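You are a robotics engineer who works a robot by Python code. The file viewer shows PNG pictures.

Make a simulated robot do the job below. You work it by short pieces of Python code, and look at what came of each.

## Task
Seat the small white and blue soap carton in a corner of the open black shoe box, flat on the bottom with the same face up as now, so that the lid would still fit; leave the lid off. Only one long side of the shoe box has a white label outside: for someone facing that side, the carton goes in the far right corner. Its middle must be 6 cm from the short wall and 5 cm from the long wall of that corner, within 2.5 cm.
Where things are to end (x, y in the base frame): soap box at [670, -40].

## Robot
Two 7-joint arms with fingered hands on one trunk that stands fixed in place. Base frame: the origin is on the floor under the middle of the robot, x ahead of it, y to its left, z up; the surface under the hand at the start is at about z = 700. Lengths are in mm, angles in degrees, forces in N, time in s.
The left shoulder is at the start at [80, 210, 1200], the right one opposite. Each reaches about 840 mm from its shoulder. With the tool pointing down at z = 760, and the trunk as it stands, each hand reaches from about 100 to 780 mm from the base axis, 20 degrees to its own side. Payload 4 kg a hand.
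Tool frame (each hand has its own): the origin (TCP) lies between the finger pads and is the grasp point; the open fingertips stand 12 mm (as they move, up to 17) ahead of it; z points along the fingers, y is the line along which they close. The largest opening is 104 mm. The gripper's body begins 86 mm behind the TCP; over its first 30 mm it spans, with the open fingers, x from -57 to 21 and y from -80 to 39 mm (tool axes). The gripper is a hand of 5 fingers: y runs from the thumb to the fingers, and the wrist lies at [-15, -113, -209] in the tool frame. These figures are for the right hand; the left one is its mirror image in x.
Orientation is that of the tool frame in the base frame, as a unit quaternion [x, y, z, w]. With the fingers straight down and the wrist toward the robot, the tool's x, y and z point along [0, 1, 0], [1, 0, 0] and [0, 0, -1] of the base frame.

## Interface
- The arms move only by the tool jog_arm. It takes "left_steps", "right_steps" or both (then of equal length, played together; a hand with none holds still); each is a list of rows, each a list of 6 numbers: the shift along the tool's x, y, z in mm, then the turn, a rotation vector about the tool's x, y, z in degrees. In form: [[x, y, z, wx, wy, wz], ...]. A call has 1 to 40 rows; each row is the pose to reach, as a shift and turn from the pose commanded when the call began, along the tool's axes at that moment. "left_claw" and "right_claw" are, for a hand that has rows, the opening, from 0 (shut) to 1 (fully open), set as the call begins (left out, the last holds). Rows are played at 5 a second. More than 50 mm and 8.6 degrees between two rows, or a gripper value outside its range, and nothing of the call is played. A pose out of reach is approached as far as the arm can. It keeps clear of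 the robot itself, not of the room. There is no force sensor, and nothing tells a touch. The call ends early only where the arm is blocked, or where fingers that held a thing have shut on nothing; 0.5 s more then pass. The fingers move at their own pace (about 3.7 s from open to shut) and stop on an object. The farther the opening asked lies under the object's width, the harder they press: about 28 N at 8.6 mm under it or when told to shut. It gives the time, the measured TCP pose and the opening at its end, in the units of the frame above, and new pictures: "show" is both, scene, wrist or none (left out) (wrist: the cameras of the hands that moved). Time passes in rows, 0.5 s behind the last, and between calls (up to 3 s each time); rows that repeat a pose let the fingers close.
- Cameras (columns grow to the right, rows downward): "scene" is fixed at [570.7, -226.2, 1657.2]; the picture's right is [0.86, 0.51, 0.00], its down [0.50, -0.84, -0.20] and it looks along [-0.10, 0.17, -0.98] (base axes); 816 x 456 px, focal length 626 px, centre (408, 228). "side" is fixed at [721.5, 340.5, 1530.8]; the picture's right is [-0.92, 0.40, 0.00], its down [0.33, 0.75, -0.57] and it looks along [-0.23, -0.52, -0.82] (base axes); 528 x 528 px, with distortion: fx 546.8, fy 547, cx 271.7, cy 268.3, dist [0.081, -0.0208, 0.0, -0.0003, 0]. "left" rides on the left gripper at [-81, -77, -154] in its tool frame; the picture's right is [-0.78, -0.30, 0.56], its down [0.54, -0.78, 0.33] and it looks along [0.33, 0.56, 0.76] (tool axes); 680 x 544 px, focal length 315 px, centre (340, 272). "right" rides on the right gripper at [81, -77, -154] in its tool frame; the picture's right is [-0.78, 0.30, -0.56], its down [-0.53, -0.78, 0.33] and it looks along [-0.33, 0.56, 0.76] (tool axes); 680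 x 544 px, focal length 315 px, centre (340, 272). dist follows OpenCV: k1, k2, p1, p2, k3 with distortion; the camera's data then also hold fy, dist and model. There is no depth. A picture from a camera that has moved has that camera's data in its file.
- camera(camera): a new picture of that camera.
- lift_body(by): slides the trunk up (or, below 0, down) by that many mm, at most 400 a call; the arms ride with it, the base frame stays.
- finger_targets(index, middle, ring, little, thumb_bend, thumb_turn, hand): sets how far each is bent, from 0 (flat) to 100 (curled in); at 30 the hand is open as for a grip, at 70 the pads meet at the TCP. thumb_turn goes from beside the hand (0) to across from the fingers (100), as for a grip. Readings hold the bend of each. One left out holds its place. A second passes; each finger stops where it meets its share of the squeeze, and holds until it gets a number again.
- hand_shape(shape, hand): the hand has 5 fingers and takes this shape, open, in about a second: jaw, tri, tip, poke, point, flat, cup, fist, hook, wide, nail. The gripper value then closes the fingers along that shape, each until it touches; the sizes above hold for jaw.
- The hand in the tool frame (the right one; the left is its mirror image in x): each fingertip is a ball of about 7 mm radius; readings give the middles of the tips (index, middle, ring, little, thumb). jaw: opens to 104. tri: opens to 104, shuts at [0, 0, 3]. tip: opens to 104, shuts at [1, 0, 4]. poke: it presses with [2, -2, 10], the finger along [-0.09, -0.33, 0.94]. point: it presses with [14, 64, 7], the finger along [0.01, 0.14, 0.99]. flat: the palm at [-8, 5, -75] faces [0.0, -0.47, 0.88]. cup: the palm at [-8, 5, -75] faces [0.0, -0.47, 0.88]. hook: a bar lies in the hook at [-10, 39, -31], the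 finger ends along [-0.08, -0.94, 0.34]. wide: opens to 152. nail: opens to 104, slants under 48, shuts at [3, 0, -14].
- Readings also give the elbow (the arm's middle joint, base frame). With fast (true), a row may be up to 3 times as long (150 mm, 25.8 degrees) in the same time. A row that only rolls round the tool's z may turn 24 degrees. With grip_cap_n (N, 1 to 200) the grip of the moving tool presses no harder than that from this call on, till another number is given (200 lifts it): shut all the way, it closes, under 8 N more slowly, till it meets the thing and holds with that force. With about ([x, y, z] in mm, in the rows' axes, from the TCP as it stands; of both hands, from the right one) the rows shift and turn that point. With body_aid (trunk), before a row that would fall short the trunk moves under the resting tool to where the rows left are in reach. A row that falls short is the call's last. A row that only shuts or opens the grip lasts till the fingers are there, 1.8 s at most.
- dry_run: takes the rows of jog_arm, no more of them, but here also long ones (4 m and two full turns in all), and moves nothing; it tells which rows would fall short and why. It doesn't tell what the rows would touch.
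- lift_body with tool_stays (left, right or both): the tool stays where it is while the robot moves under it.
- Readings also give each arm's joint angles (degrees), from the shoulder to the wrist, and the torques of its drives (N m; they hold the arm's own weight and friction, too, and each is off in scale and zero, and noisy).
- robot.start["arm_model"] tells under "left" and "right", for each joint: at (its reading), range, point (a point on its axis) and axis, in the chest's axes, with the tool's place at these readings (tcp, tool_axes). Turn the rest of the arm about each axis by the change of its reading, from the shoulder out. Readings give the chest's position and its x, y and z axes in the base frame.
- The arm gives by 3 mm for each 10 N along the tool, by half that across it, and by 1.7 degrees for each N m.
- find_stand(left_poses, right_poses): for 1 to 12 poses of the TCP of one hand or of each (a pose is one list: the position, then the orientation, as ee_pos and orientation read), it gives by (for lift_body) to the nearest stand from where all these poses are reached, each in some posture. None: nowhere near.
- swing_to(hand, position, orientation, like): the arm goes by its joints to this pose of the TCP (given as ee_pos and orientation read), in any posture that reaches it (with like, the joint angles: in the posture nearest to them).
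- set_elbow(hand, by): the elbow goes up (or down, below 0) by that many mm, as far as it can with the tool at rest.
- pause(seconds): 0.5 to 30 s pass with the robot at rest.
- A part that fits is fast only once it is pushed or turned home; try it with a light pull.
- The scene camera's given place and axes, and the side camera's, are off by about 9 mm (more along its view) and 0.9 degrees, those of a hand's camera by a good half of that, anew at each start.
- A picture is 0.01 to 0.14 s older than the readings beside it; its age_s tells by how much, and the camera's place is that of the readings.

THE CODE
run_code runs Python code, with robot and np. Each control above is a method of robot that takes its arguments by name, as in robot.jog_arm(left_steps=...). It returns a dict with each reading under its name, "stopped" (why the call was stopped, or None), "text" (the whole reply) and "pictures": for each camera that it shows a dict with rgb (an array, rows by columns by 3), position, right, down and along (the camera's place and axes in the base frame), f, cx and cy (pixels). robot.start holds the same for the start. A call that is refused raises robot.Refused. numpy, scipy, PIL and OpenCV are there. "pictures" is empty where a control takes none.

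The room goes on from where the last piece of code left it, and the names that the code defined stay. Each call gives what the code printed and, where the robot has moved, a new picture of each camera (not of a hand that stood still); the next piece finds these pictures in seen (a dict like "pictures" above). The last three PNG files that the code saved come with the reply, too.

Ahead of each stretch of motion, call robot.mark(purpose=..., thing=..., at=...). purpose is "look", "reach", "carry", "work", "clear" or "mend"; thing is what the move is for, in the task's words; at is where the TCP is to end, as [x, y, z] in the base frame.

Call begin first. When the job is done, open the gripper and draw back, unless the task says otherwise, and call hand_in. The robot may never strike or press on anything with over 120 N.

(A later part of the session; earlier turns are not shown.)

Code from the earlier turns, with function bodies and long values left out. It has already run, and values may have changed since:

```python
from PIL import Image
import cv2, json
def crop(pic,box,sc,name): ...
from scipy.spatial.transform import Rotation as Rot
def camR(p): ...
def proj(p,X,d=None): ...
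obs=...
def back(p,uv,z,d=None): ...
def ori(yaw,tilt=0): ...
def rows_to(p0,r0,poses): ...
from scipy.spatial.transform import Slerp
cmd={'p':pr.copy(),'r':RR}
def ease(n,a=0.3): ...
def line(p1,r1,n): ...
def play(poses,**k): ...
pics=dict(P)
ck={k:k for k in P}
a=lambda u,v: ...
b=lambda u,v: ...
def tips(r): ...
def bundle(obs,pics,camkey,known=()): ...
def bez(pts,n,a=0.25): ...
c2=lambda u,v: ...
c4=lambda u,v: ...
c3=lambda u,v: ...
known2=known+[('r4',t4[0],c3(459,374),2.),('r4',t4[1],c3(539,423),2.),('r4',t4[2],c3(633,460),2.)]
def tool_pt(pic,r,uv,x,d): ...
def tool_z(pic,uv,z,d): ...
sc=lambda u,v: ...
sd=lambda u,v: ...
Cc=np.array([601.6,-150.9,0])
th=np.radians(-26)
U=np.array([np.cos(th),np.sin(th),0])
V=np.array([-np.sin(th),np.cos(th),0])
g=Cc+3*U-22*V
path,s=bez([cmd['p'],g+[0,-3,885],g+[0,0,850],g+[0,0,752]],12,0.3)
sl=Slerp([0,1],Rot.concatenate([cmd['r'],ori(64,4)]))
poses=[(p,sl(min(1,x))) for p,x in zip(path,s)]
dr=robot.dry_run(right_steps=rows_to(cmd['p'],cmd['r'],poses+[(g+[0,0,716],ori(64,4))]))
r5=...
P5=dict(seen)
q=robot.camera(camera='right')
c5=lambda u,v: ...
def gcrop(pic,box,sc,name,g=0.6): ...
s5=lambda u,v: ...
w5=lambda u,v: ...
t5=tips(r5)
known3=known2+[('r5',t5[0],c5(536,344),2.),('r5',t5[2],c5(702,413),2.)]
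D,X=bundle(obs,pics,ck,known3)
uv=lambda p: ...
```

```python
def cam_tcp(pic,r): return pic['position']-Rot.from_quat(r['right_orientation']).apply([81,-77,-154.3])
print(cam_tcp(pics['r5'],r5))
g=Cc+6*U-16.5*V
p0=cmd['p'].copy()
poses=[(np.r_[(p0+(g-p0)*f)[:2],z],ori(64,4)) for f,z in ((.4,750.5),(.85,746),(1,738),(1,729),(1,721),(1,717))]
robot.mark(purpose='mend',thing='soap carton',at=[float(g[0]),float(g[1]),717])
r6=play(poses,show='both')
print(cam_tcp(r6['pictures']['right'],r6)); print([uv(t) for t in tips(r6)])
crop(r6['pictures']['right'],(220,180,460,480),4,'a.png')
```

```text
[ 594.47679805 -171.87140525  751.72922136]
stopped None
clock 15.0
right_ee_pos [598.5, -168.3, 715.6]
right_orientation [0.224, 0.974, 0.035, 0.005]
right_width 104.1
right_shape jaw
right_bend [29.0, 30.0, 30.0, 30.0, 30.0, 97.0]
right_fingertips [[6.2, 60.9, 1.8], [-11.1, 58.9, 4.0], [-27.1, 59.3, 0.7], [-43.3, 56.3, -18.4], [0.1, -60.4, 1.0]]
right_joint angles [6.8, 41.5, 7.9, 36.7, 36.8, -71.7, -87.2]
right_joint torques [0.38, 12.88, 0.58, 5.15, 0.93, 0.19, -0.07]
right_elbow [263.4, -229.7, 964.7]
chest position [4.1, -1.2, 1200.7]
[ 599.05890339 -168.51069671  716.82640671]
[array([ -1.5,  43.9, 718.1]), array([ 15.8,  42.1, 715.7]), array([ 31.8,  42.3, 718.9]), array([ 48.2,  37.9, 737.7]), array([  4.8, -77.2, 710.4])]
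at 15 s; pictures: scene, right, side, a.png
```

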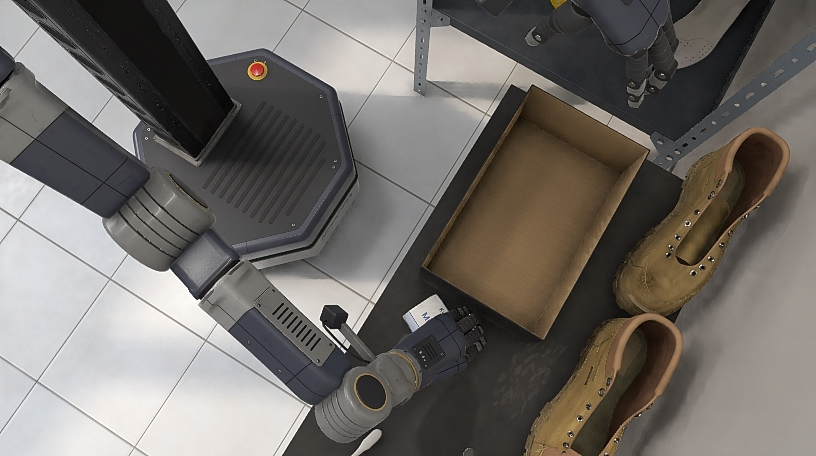

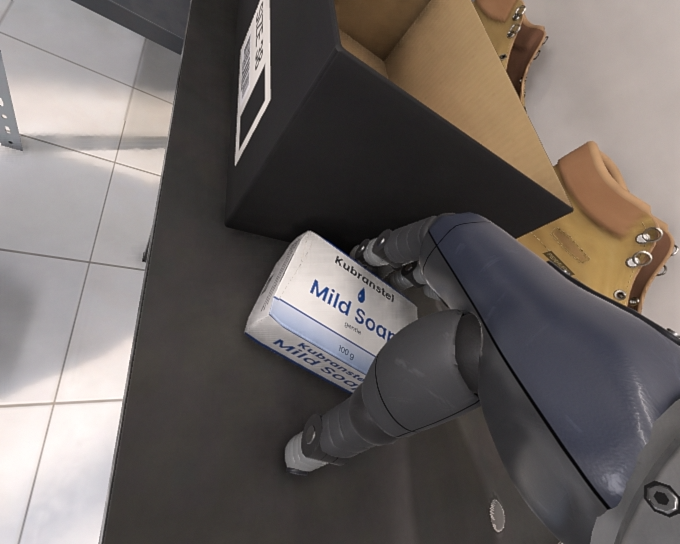

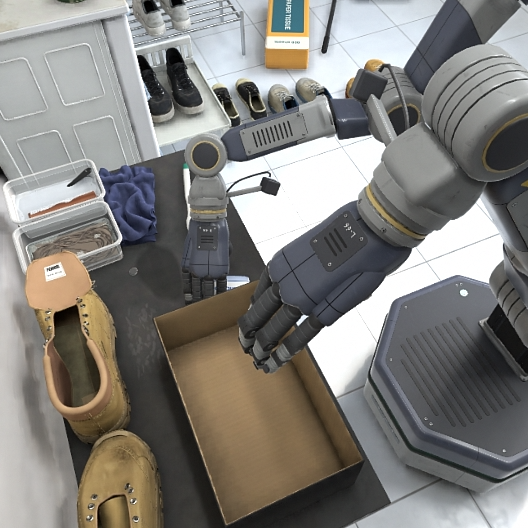

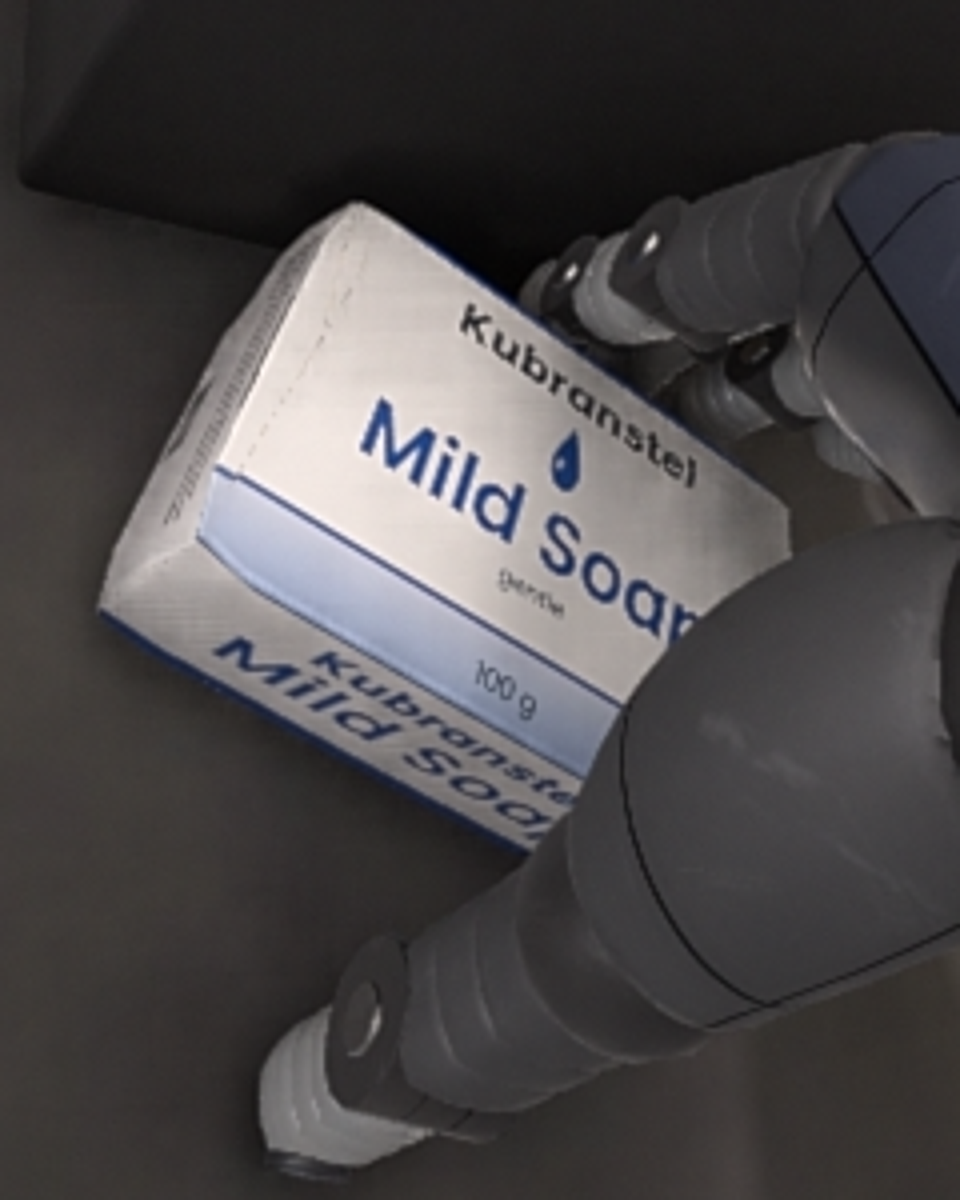

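```python
P6=dict(seen)
for n,p in {'drop':(566,470),'dashN':(215,467),'sNH':(355,199),'sNL':(196,540),'sFH':(790,510),'Mb':(363,448)}.items():
    print(n,uv(back(P6['right'],c5(*p),732.8,D['right'])), uv(X[n+'2']))
print(back(P6['right'],c5(20,180),700,D['right']),X['Ab2'])
gcrop(P6['scene'],(395,250,555,390),7,'b.png')
gcrop(P6['right'],(260,200,460,500),4,'c.png')
```

```text
drop [  0.8   3.3 732.8] [3.000e-01 9.000e+00 7.338e+02]
dashN [-44.6 -25.5 732.8] [-44.9 -18.9 732.3]
sNH [-43.6  22.2 732.8] [-43.8  28.1 733.3]
sNL [-42.9 -34.6 732.8] [-43.7 -29.2 734.5]
sFH [ 42.9  22.2 732.8] [ 43.   28.6 733.4]
Mb [-28.6 -12.1 732.8] [-29.2  -6.8 734.1]
[535.48578542 -99.58929422 700.        ] [ 535.41930945 -100.62380635  699.66981453]
at 15 s; pictures: b.png, c.png
```

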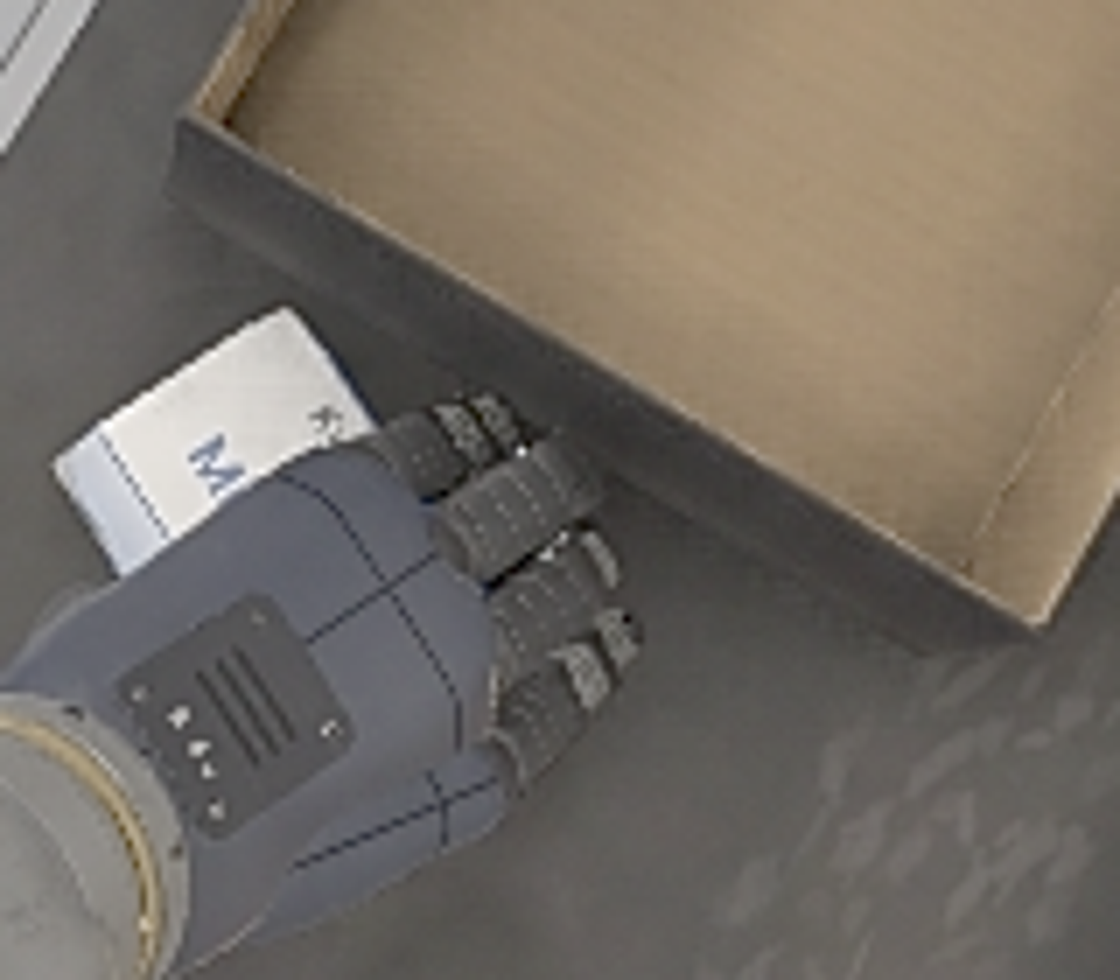

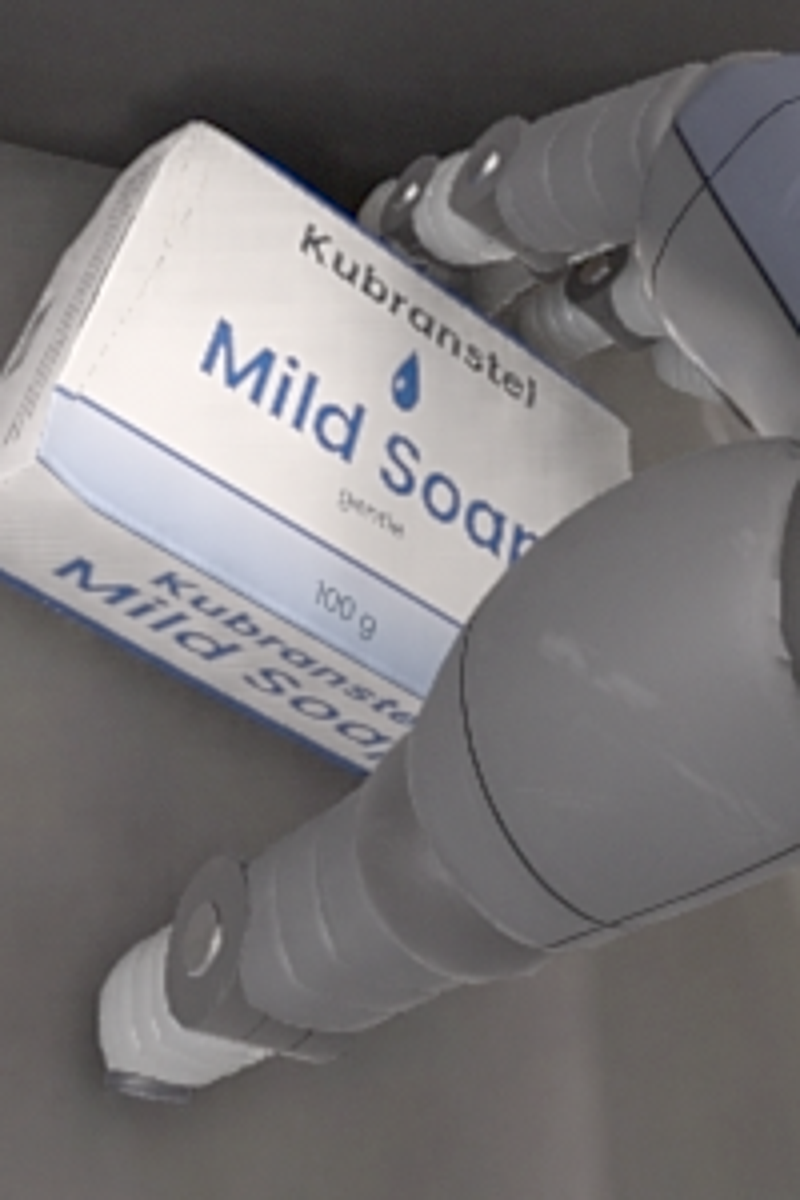

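```python
for i in range(2):
    q=robot.pause(seconds=0.5); print(q['clock'],q['right_bend'],q['right_fingertips'],q['right_ee_pos'])
    pic=robot.camera(camera='right')['pictures']['right']; gcrop(pic,(330,210,450,310),6,f'p{i}.png')
```

```text
15.5 [30.0, 30.0, 30.0, 30.0, 30.0, 97.0] [[6.6, 58.0, 3.4], [-11.1, 58.9, 4.0], [-27.1, 59.3, 0.7], [-43.3, 56.3, -18.4], [-0.2, -59.6, 2.7]] [598.3, -168.0, 715.6]
16.0 [30.0, 30.0, 30.0, 30.0, 30.0, 97.0] [[6.6, 58.0, 3.4], [-11.1, 58.9, 4.0], [-27.1, 59.3, 0.7], [-43.3, 56.3, -18.4], [-0.2, -59.6, 2.7]] [598.4, -168.0, 715.7]
at 16 s; pictures: scene, side, p0.png, p1.png
```

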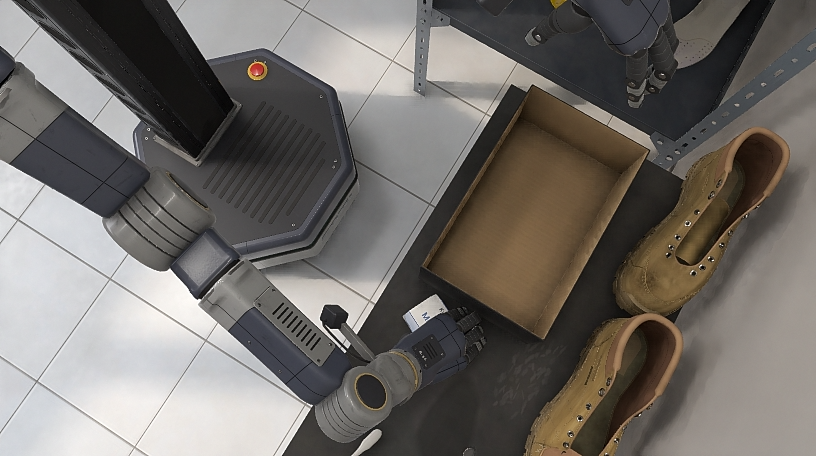

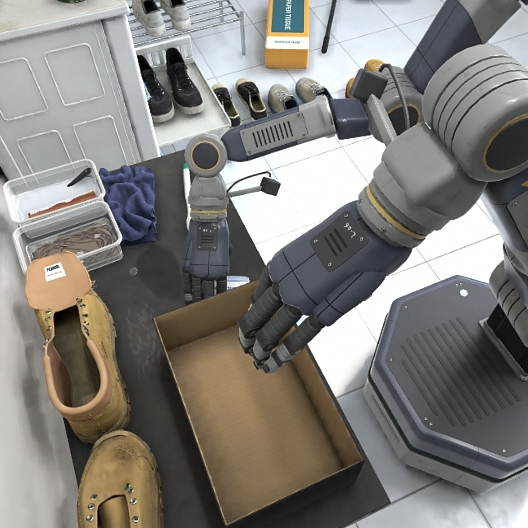

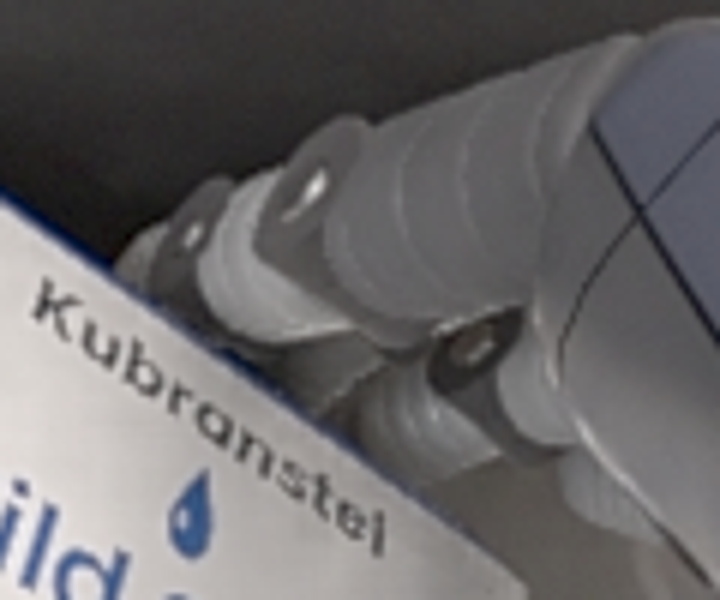

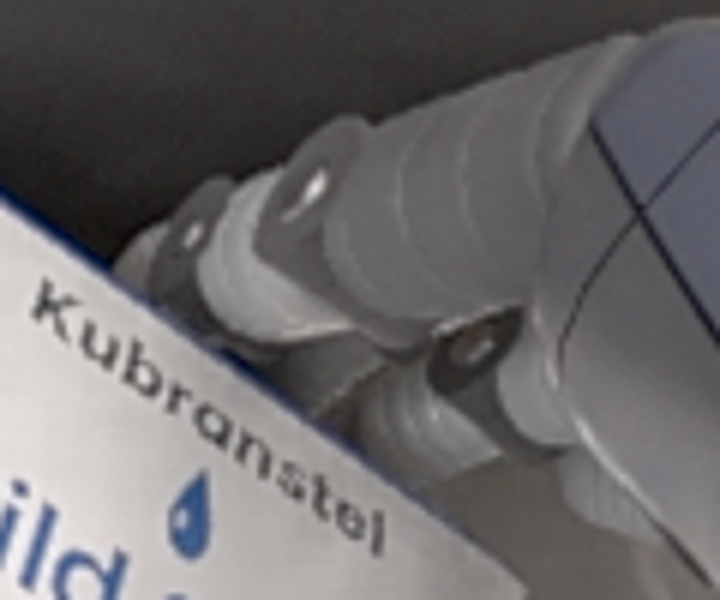

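```python
g=Cc+2.5*U-17*V+[0,0,716.5]
p0=cmd['p'].copy()
poses=[(p0+(g-p0)*f,ori(64,4)) for f in (.25,.7,1,1,1,1,1,1,1,1)]
robot.mark(purpose='mend',thing='soap carton',at=[float(x) for x in g])
r7=play(poses,right_claw=0.46,grip_cap_n=22,show='both')
print(r7['text'])
crop(r7['pictures']['right'],(220,180,460,480),4,'a.png')
```

```text
stopped None
clock 19.3
right_ee_pos [596.5, -166.9, 717.0]
right_orientation [0.225, 0.974, 0.034, 0.006]
right_width 52.9
right_shape jaw
right_bend [51.0, 51.0, 51.0, 53.0, 49.0, 100.0]
right_fingertips [[5.7, 31.5, 3.8], [-10.6, 31.0, 4.4], [-27.9, 32.0, 0.3], [-41.7, 32.1, -12.0], [0.0, -39.0, 3.4]]
right_joint angles [6.5, 40.7, 7.8, 38.0, 36.7, -72.0, -86.7]
right_joint torques [0.92, 11.83, 0.63, 4.99, 0.59, 0.12, -0.04]
right_elbow [260.9, -228.6, 960.8]
chest position [3.9, -0.9, 1200.7]
clock: 19.3
left_ee_pos: [586.2, 116.7, 1079.3]
left_orientation: [0.707, 0.707, 0.0, 0.0]
left_width: 103.5
left_shape: jaw
left_bend: [30.0, 30.0, 30.0, 30.0, 30.0, 97.0]
left_fingertips: [[-6.1, 58.2, 3.3], [11.2, 58.2, 3.6], [27.7, 59.3, -0.3], [42.8, 57.4, -18.3], [-0.1, -58.9, 1.1]]
left_joint angles: [-8.7, 59.3, -3.8, 87.2, -4.0, -110.0, 9.1]
left_joint torques: [-0.07, 13.19, -0.71, 4.19, 0.07, 0.37, 0.16]
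left_elbow: [328.2, 174.3, 1029.3]
right_ee_pos: [596.5, -166.9, 717.0]
right_orientation: [0.225, 0.974, 0.034, 0.006]
right_width: 52.9
right_shape: jaw
right_bend: [51.0, 51.0, 51.0, 53.0, 49.0, 100.0]
right_fingertips: [[5.7, 31.5, 3.8], [-10.6, 31.0, 4.4], [-27.9, 32.0, 0.3], [-41.7, 32.1, -12.0], [0.0, -39.0, 3.4]]
right_joint angles: [6.5, 40.7, 7.8, 38.0, 36.7, -72.0, -86.7]
right_joint torques: [0.92, 11.83, 0.63, 4.99, 0.59, 0.12, -0.04]
right_elbow: [260.9, -228.6, 960.8]
right joints allow a turn about the tool's z of: [160.0, -20.0]
trunk travel left (down, up): [-575.0, 265.0]
chest position: [3.9, -0.9, 1200.7]
chest axes: [[1.0, 0.0, -0.0031], [0.0, 1.0, 0.0002], [0.0031, -0.0002, 1.0]]
at 19 s; pictures: scene, right, side, a.png
```

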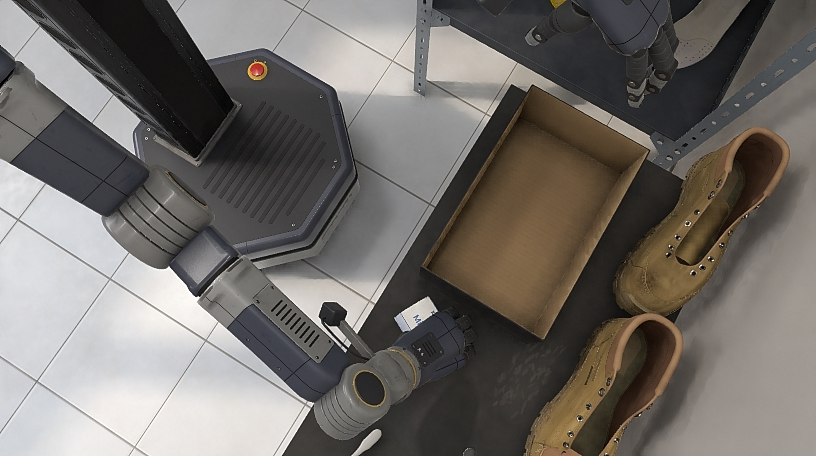

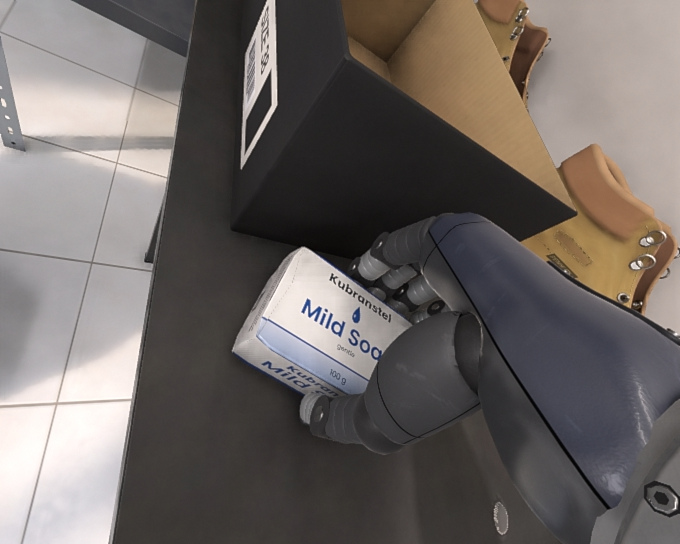

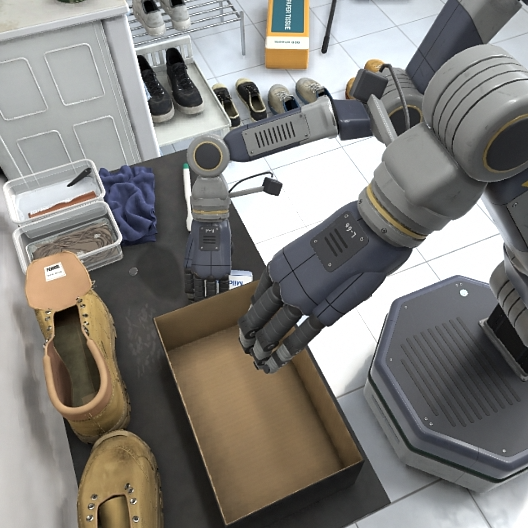

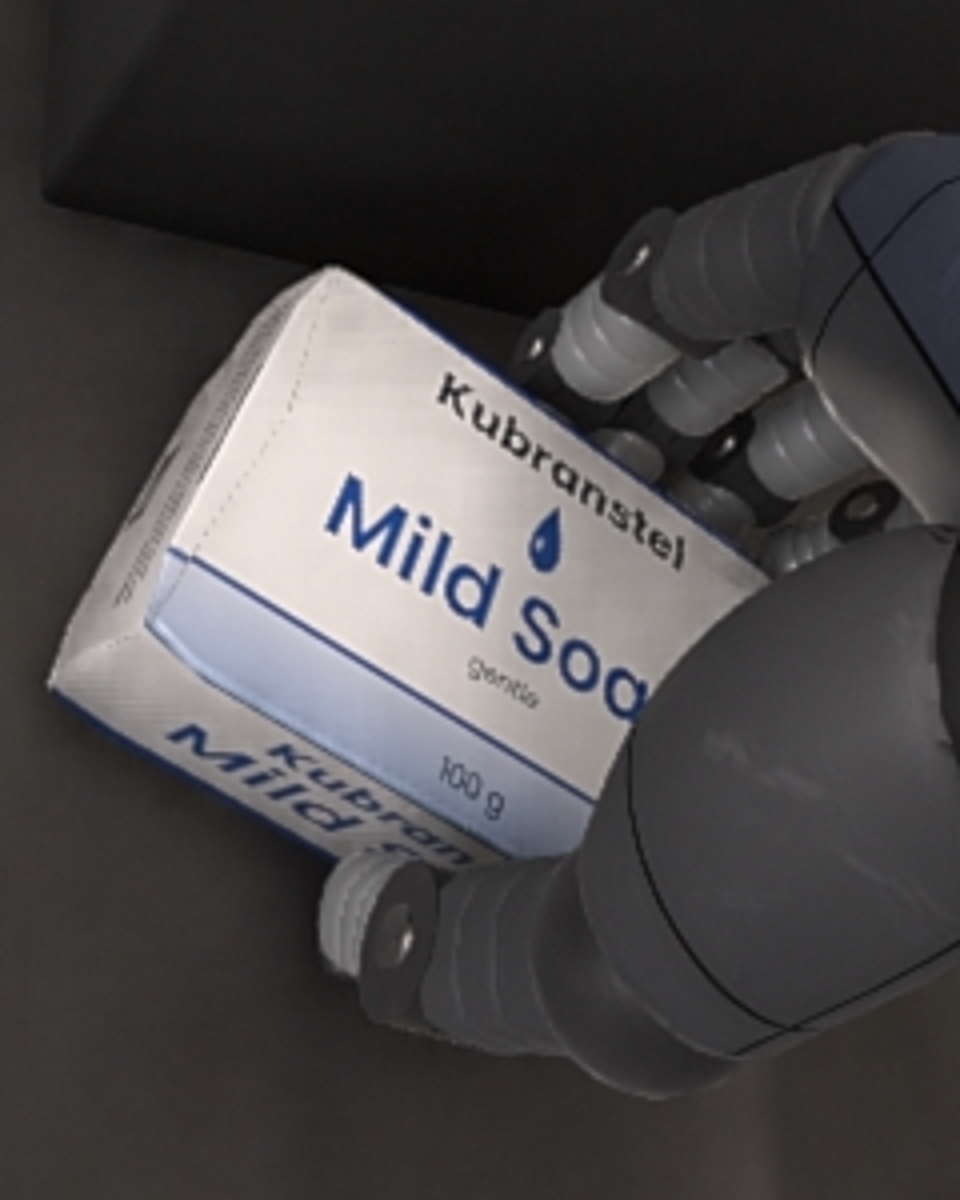

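```python
P7=dict(seen)
def track(pa,pb):
    A=cv2.cvtColor(pa['rgb'],cv2.COLOR_RGB2GRAY).astype(np.float32); B=cv2.cvtColor(pb['rgb'],cv2.COLOR_RGB2GRAY).astype(np.float32)
    A=cv2.resize(A,None,fx=4,fy=4,interpolation=cv2.INTER_CUBIC); B=cv2.resize(B,None,fx=4,fy=4,interpolation=cv2.INTER_CUBIC)
    out={}
    for n,p in {'K':(470,405),'tel':(650,535),'M':(365,525),'So':(570,655),'100':(470,785),'side':(250,765)}.items():
        x,y=(np.array(c5(*p))*4).astype(int); T=A[y-36:y+36,x-36:x+36]; W=B[y-136:y+136,x-136:x+136]
        m=cv2.matchTemplate(W,T,cv2.TM_CCOEFF_NORMED); _,v,_,l=cv2.minMaxLoc(m); out[n]=((l[0]-100)/4,(l[1]-100)/4,round(v,2))
    return out
robot.mark(purpose='carry',thing='soap carton',at=[660,-38,719])
r8=play(line(cmd['p']+[0,-2,25],ori(64,4),4),show='both')
print(track(P7['right'],r8['pictures']['right']))
crop(r8['pictures']['right'],(220,180,460,480),4,'a.png')
```

```text
stopped None
clock 20.6
right_ee_pos [596.2, -169.6, 740.3]
right_orientation [0.225, 0.974, 0.034, 0.006]
right_width 53.1
right_shape jaw
right_bend [51.0, 51.0, 51.0, 53.0, 49.0, 100.0]
right_fingertips [[5.7, 31.5, 3.8], [-10.6, 31.0, 4.4], [-27.9, 32.0, 0.3], [-41.7, 32.1, -12.0], [0.0, -39.0, 3.4]]
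right_joint angles [6.7, 40.3, 7.5, 43.3, 36.2, -75.9, -83.8]
right_joint torques [0.58, 14.2, 0.81, 5.38, 1.1, 0.24, -0.05]
right_elbow [256.5, -228.4, 957.3]
chest position [4.2, -1.2, 1200.7]
{'K': (-0.75, 0.5, 0.98), 'tel': (-0.25, 0.0, 0.96), 'M': (-1.0, 0.75, 0.99), 'So': (-0.5, 0.25, 0.99), '100': (-0.5, 0.5, 0.94), 'side': (-0.5, 0.75, 0.98)}
at 21 s; pictures: scene, right, side, a.png
```

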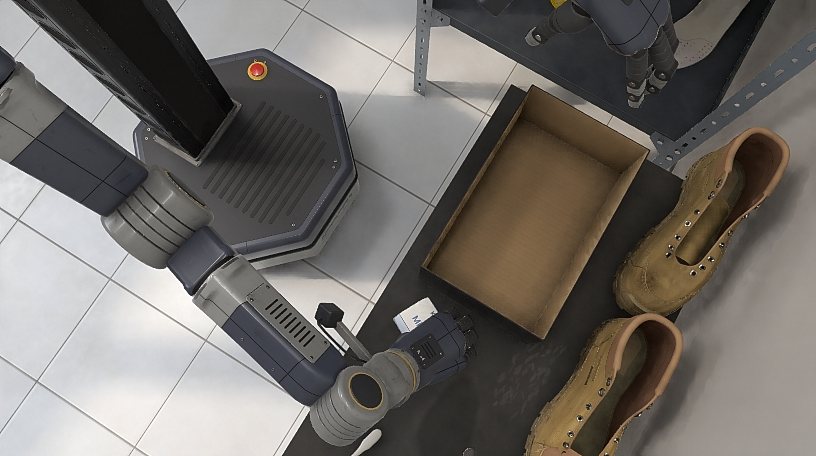

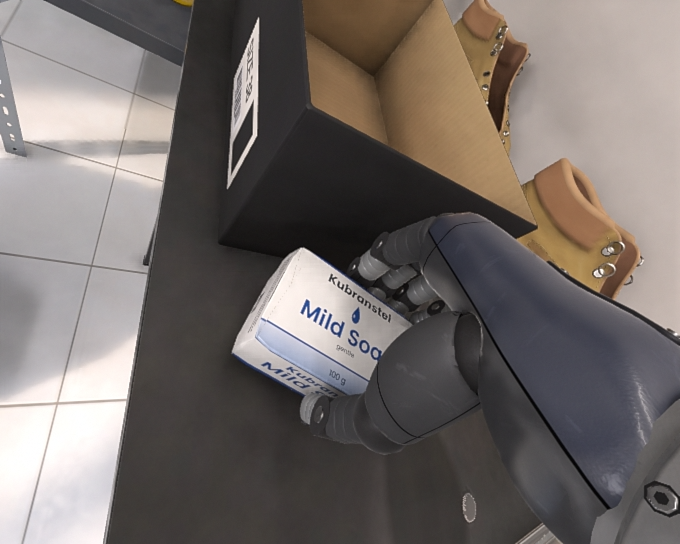

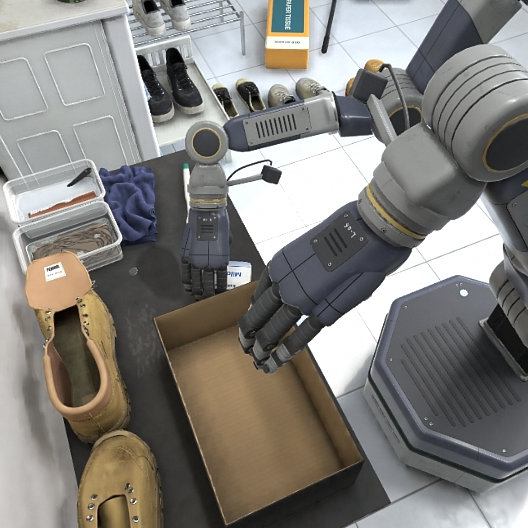

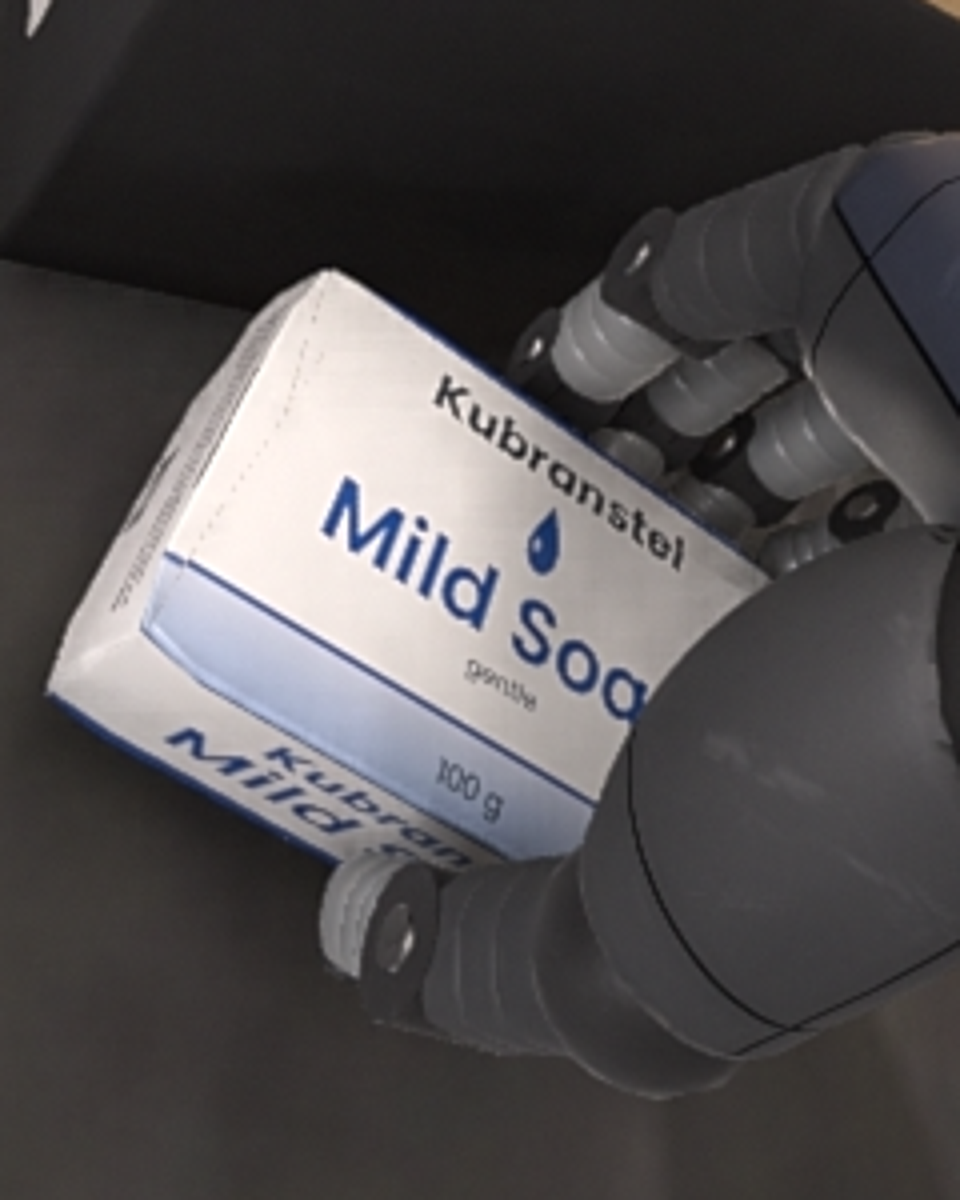

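```python
print(track(P7['right'],seen['right']))
q=robot.pause(seconds=1.0); print(q['clock'],q['right_bend'],q['right_fingertips'],q['right_width'])
pic=robot.camera(camera='right')['pictures']['right']; print(track(P7['right'],pic))
```

```text
{'K': (-0.75, 0.5, 0.98), 'tel': (-0.25, 0.0, 0.96), 'M': (-1.0, 0.75, 1.0), 'So': (-0.5, 0.25, 0.99), '100': (-0.5, 0.5, 0.94), 'side': (-0.5, 0.75, 0.98)}
21.6 [51.0, 51.0, 51.0, 53.0, 49.0, 100.0] [[5.4, 32.0, 3.8], [-10.6, 31.0, 4.4], [-27.9, 32.0, 0.3], [-41.8, 32.0, -12.8], [0.0, -39.0, 3.4]] 53.1
{'K': (-0.75, 0.5, 0.98), 'tel': (-0.25, 0.25, 0.96), 'M': (-1.0, 0.75, 1.0), 'So': (-0.75, 0.25, 0.98), '100': (-0.75, 0.5, 0.97), 'side': (-0.75, 0.75, 0.98)}
at 22 s; pictures: scene, side
```

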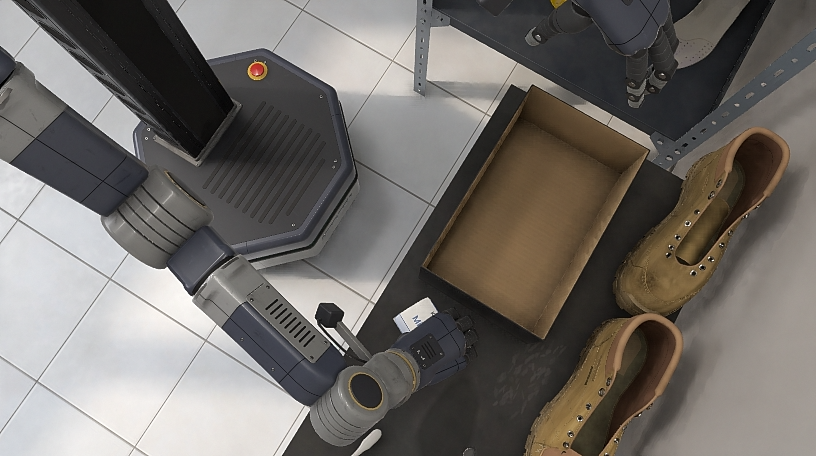

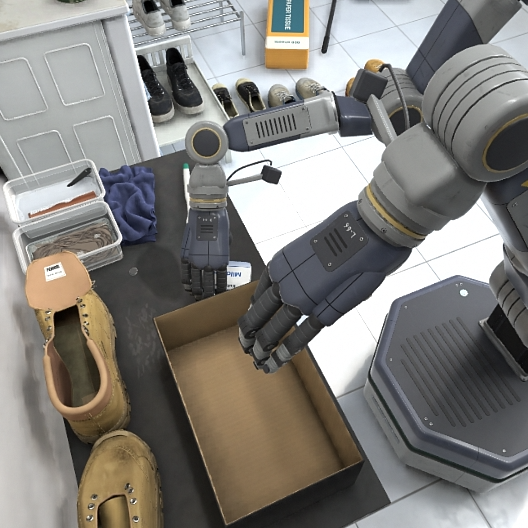

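```python
R7=Rot.from_quat(r7['right_orientation']); p7=cam_tcp(P7['right'],r7); print(p7)
H={}
for n,p in {'drop':(544,548),'dashN':(166,547),'sNH':(330,265),'sNL':(144,623),'Mb':(327,528)}.items():
    w=back(P7['right'],c5(*p),732.8,D['right']); H[n]=R7.inv().apply(w-p7); print(n,uv(w),H[n].round(1))
p0=cmd['p']
path,s=bez([p0,p0+[0,0,120],p0+[0,0,165],[657,-36,905],[657,-36,875],[657,-36,790]],20)
u=np.clip((s-0.10)/0.72,0,1)
yaws=64*(1-(0.4*u+0.6*(3*u*u-2*u**3)))
poses=[(p,ori(y,4)) for p,y in zip(path,yaws)]
cor=np.array([[x+2,y-4,17] for x in(-45,45) for y in(-30,30)]+[[-58,14,-80],[-54,42,-50],[-2,62,-40],[-18,62,-40]])
ok=True
for (p,r),y in zip(poses,yaws):
    w=p+r.apply(cor); over=w[:,1].max()>-108 and w[:,1].min()<-95
    if over and w[:,2].min()<835: ok=False
    print(p.round(0),round(y,1),w[:,1].min().round(),w[:,1].max().round(),w[:,2].min().round(),w[:,0].max().round())
dr=robot.dry_run(right_steps=rows_to(cmd['p'],cmd['r'],poses+[([661,-37,718],ori(0,4))])); print(dr['text'],ok)
if ok and 'every row is in reach' in dr['text']:
    robot.mark(purpose='carry',thing='soap carton',at=[660,-38,719])
    r9=play(poses,show='both')
    print(track(P7['right'],r9['pictures']['right']))
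```

```text
[ 595.86022791 -167.69002522  717.68039067]
drop [ -3.  -10.1 732.8] [  5.2   8.5 -14.5]
dashN [-49.4 -37.3 732.8] [ 51.7 -18.7 -16.3]
sNH [-46.6   9.7 732.8] [ 48.9  28.3 -13. ]
sNL [-47.9 -46.2 732.8] [ 50.1 -27.5 -16.9]
Mb [-32.8 -24.8 732.8] [ 35.1  -6.1 -15.5]
[ 596. -169.  745.] 64.0 -218.0 -117.0 725.0 662.0
[ 596. -169.  754.] 64.0 -218.0 -117.0 734.0 662.0
[ 596. -169.  767.] 64.0 -217.0 -117.0 748.0 662.0
[ 597. -169.  785.] 62.5 -218.0 -117.0 766.0 662.0
[ 597. -167.  804.] 58.8 -218.0 -118.0 785.0 663.0
[ 599. -164.  824.] 53.8 -216.0 -115.0 804.0 665.0
[ 601. -158.  842.] 47.9 -212.0 -107.0 823.0 667.0
[ 606. -149.  859.] 41.4 -203.0 -96.0 840.0 670.0
[ 612. -136.  872.] 34.4 -190.0 -82.0 853.0 674.0
[ 619. -120.  881.] 27.4 -173.0 -66.0 862.0 680.0
[ 627. -102.  885.] 20.5 -154.0 -49.0 866.0 688.0
[635. -84. 885.] 14.2 -139.0 -32.0 866.0 697.0
[643. -67. 880.] 8.5 -123.0 -17.0 860.0 704.0
[649. -53. 868.] 3.9 -110.0 -4.0 849.0 710.0
[654. -43. 852.] 0.6 -101.0 5.0 833.0 713.0
[656. -38. 833.] 0.0 -96.0 9.0 814.0 715.0
[657. -36. 816.] 0.0 -94.0 11.0 797.0 716.0
[657. -36. 802.] 0.0 -94.0 11.0 783.0 716.0
[657. -36. 793.] 0.0 -94.0 11.0 774.0 716.0
[657. -36. 790.] 0.0 -94.0 11.0 771.0 716.0
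every row is in reach
right fingertips at the last pose, as now bent (base frame): [[693.0, -33.0, 715.0], [693.0, -49.0, 715.0], [693.0, -66.0, 719.0], [692.0, -81.0, 732.0], [622.0, -38.0, 712.0]] False
at 22 s; pictures: scene, side
```

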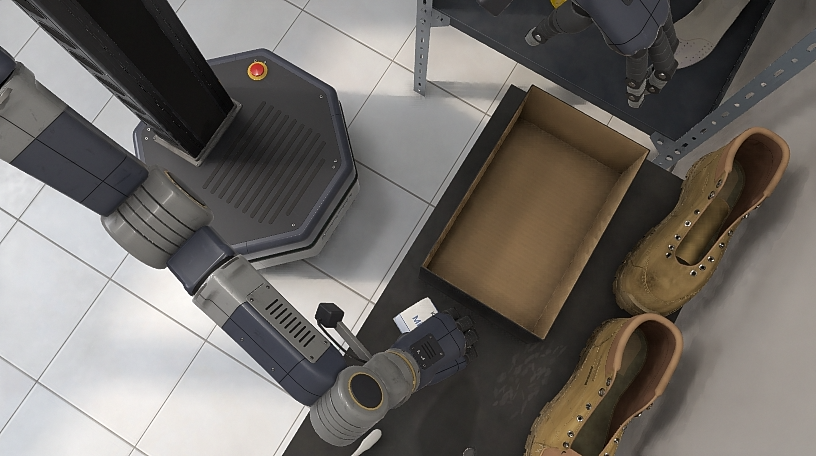

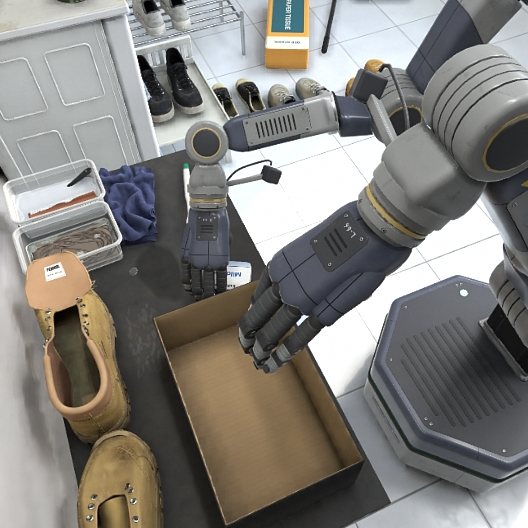

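```python
path,s=bez([p0,p0+[0,-6,125],p0+[0,-12,170],[655,-26,905],[657,-28,875],[657,-34,795]],20)
u=np.clip((s-0.10)/0.72,0,1)
yaws=64*(1-(0.4*u+0.6*(3*u*u-2*u**3)))
poses=[(p,ori(y,4)) for p,y in zip(path,yaws)]
cor=np.array([[x+5,y-3,17] for x in np.linspace(-45,45,10) for y in np.linspace(-30,30,7)]+[[-58,14,-80],[-54,42,-50],[-49,32,-10],[-2,62,-40],[-18,62,-40]])
cl=[]
for (p,r),y in zip(poses,yaws):
    w=p+r.apply(cor); cl.append(np.hypot(w[:,1]+101,np.maximum(0,w[:,2]-817)).min())
print(np.round(cl))
dr=robot.dry_run(right_steps=rows_to(cmd['p'],cmd['r'],poses)); print(dr['text'])
if min(cl)>12 and 'every row is in reach' in dr['text']:
    robot.mark(purpose='carry',thing='soap carton',at=[660,-38,719])
    r9=play(poses,show='both')
    print(track(P7['right'],r9['pictures']['right']))
```

```text
[16. 17. 17. 22. 20. 15. 15. 30. 41. 48. 52. 51. 47. 38. 31. 28. 26. 19.
 18. 18.]
every row is in reach
right fingertips at the last pose, as now bent (base frame): [[689.0, -30.0, 792.0], [689.0, -46.0, 792.0], [689.0, -63.0, 796.0], [688.0, -78.0, 809.0], [618.0, -35.0, 789.0]]
stopped None
clock 26.5
right_ee_pos [658.8, -35.5, 794.6]
right_orientation [0.705, 0.708, 0.024, 0.024]
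right_width 53.1
right_shape jaw
right_bend [51.0, 51.0, 51.0, 53.0, 49.0, 100.0]
right_fingertips [[5.4, 32.0, 3.8], [-10.6, 31.0, 4.4], [-27.9, 32.0, 0.3], [-41.8, 32.0, -12.8], [0.0, -39.0, 3.4]]
right_joint angles [-21.0, 39.9, 2.9, 54.0, -16.6, -55.2, 22.6]
right_joint torques [0.73, 14.47, -0.06, 6.19, -0.27, 1.15, -0.02]
right_elbow [246.1, -142.4, 955.0]
chest position [4.8, 0.6, 1200.1]
{'K': (-0.75, 0.5, 0.97), 'tel': (-0.25, 0.25, 0.93), 'M': (-1.0, 0.75, 1.0), 'So': (-0.75, 0.25, 0.98), '100': (-0.75, 0.75, 0.94), 'side': (-0.75, 0.75, 0.98)}
at 27 s; pictures: scene, right, side
```

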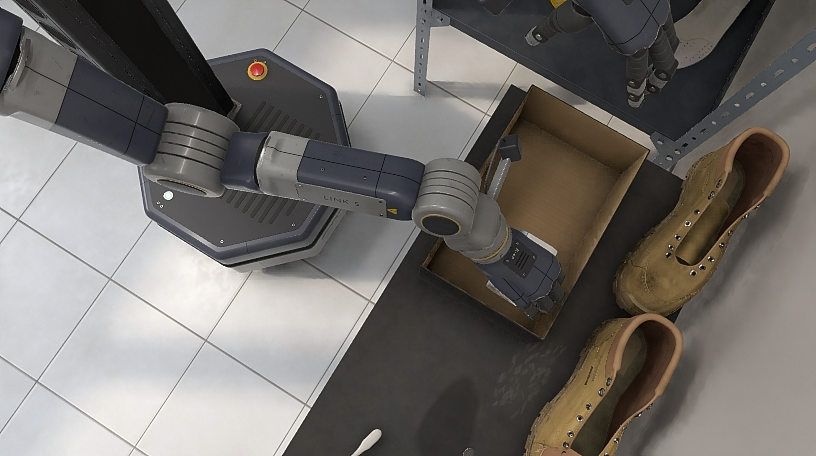

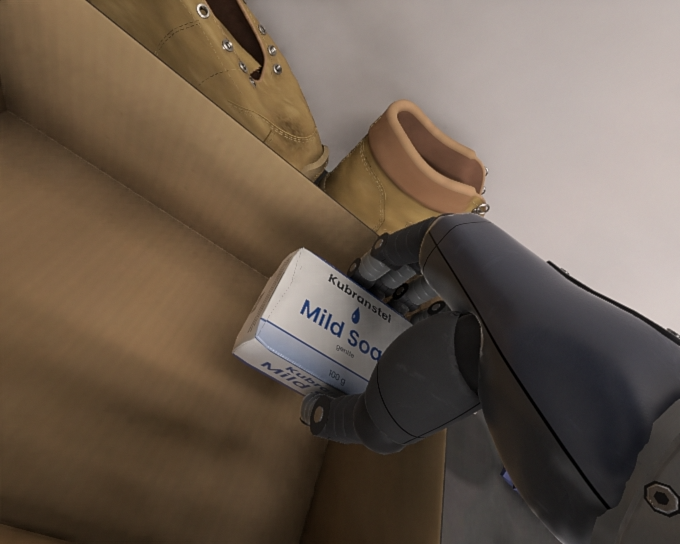

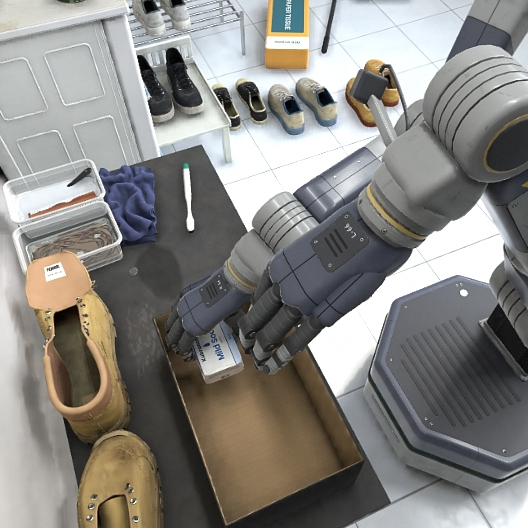

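```python
P9=dict(seen); print(cam_tcp(P9['right'],r9))
gcrop(P9['side'],(140,270,270,400),8,'a.png')
gcrop(P9['scene'],(470,215,600,345),8,'b.png')
```

```text
[657.73644697 -35.0504534  793.39274554]
at 27 s; pictures: a.png, b.png
```

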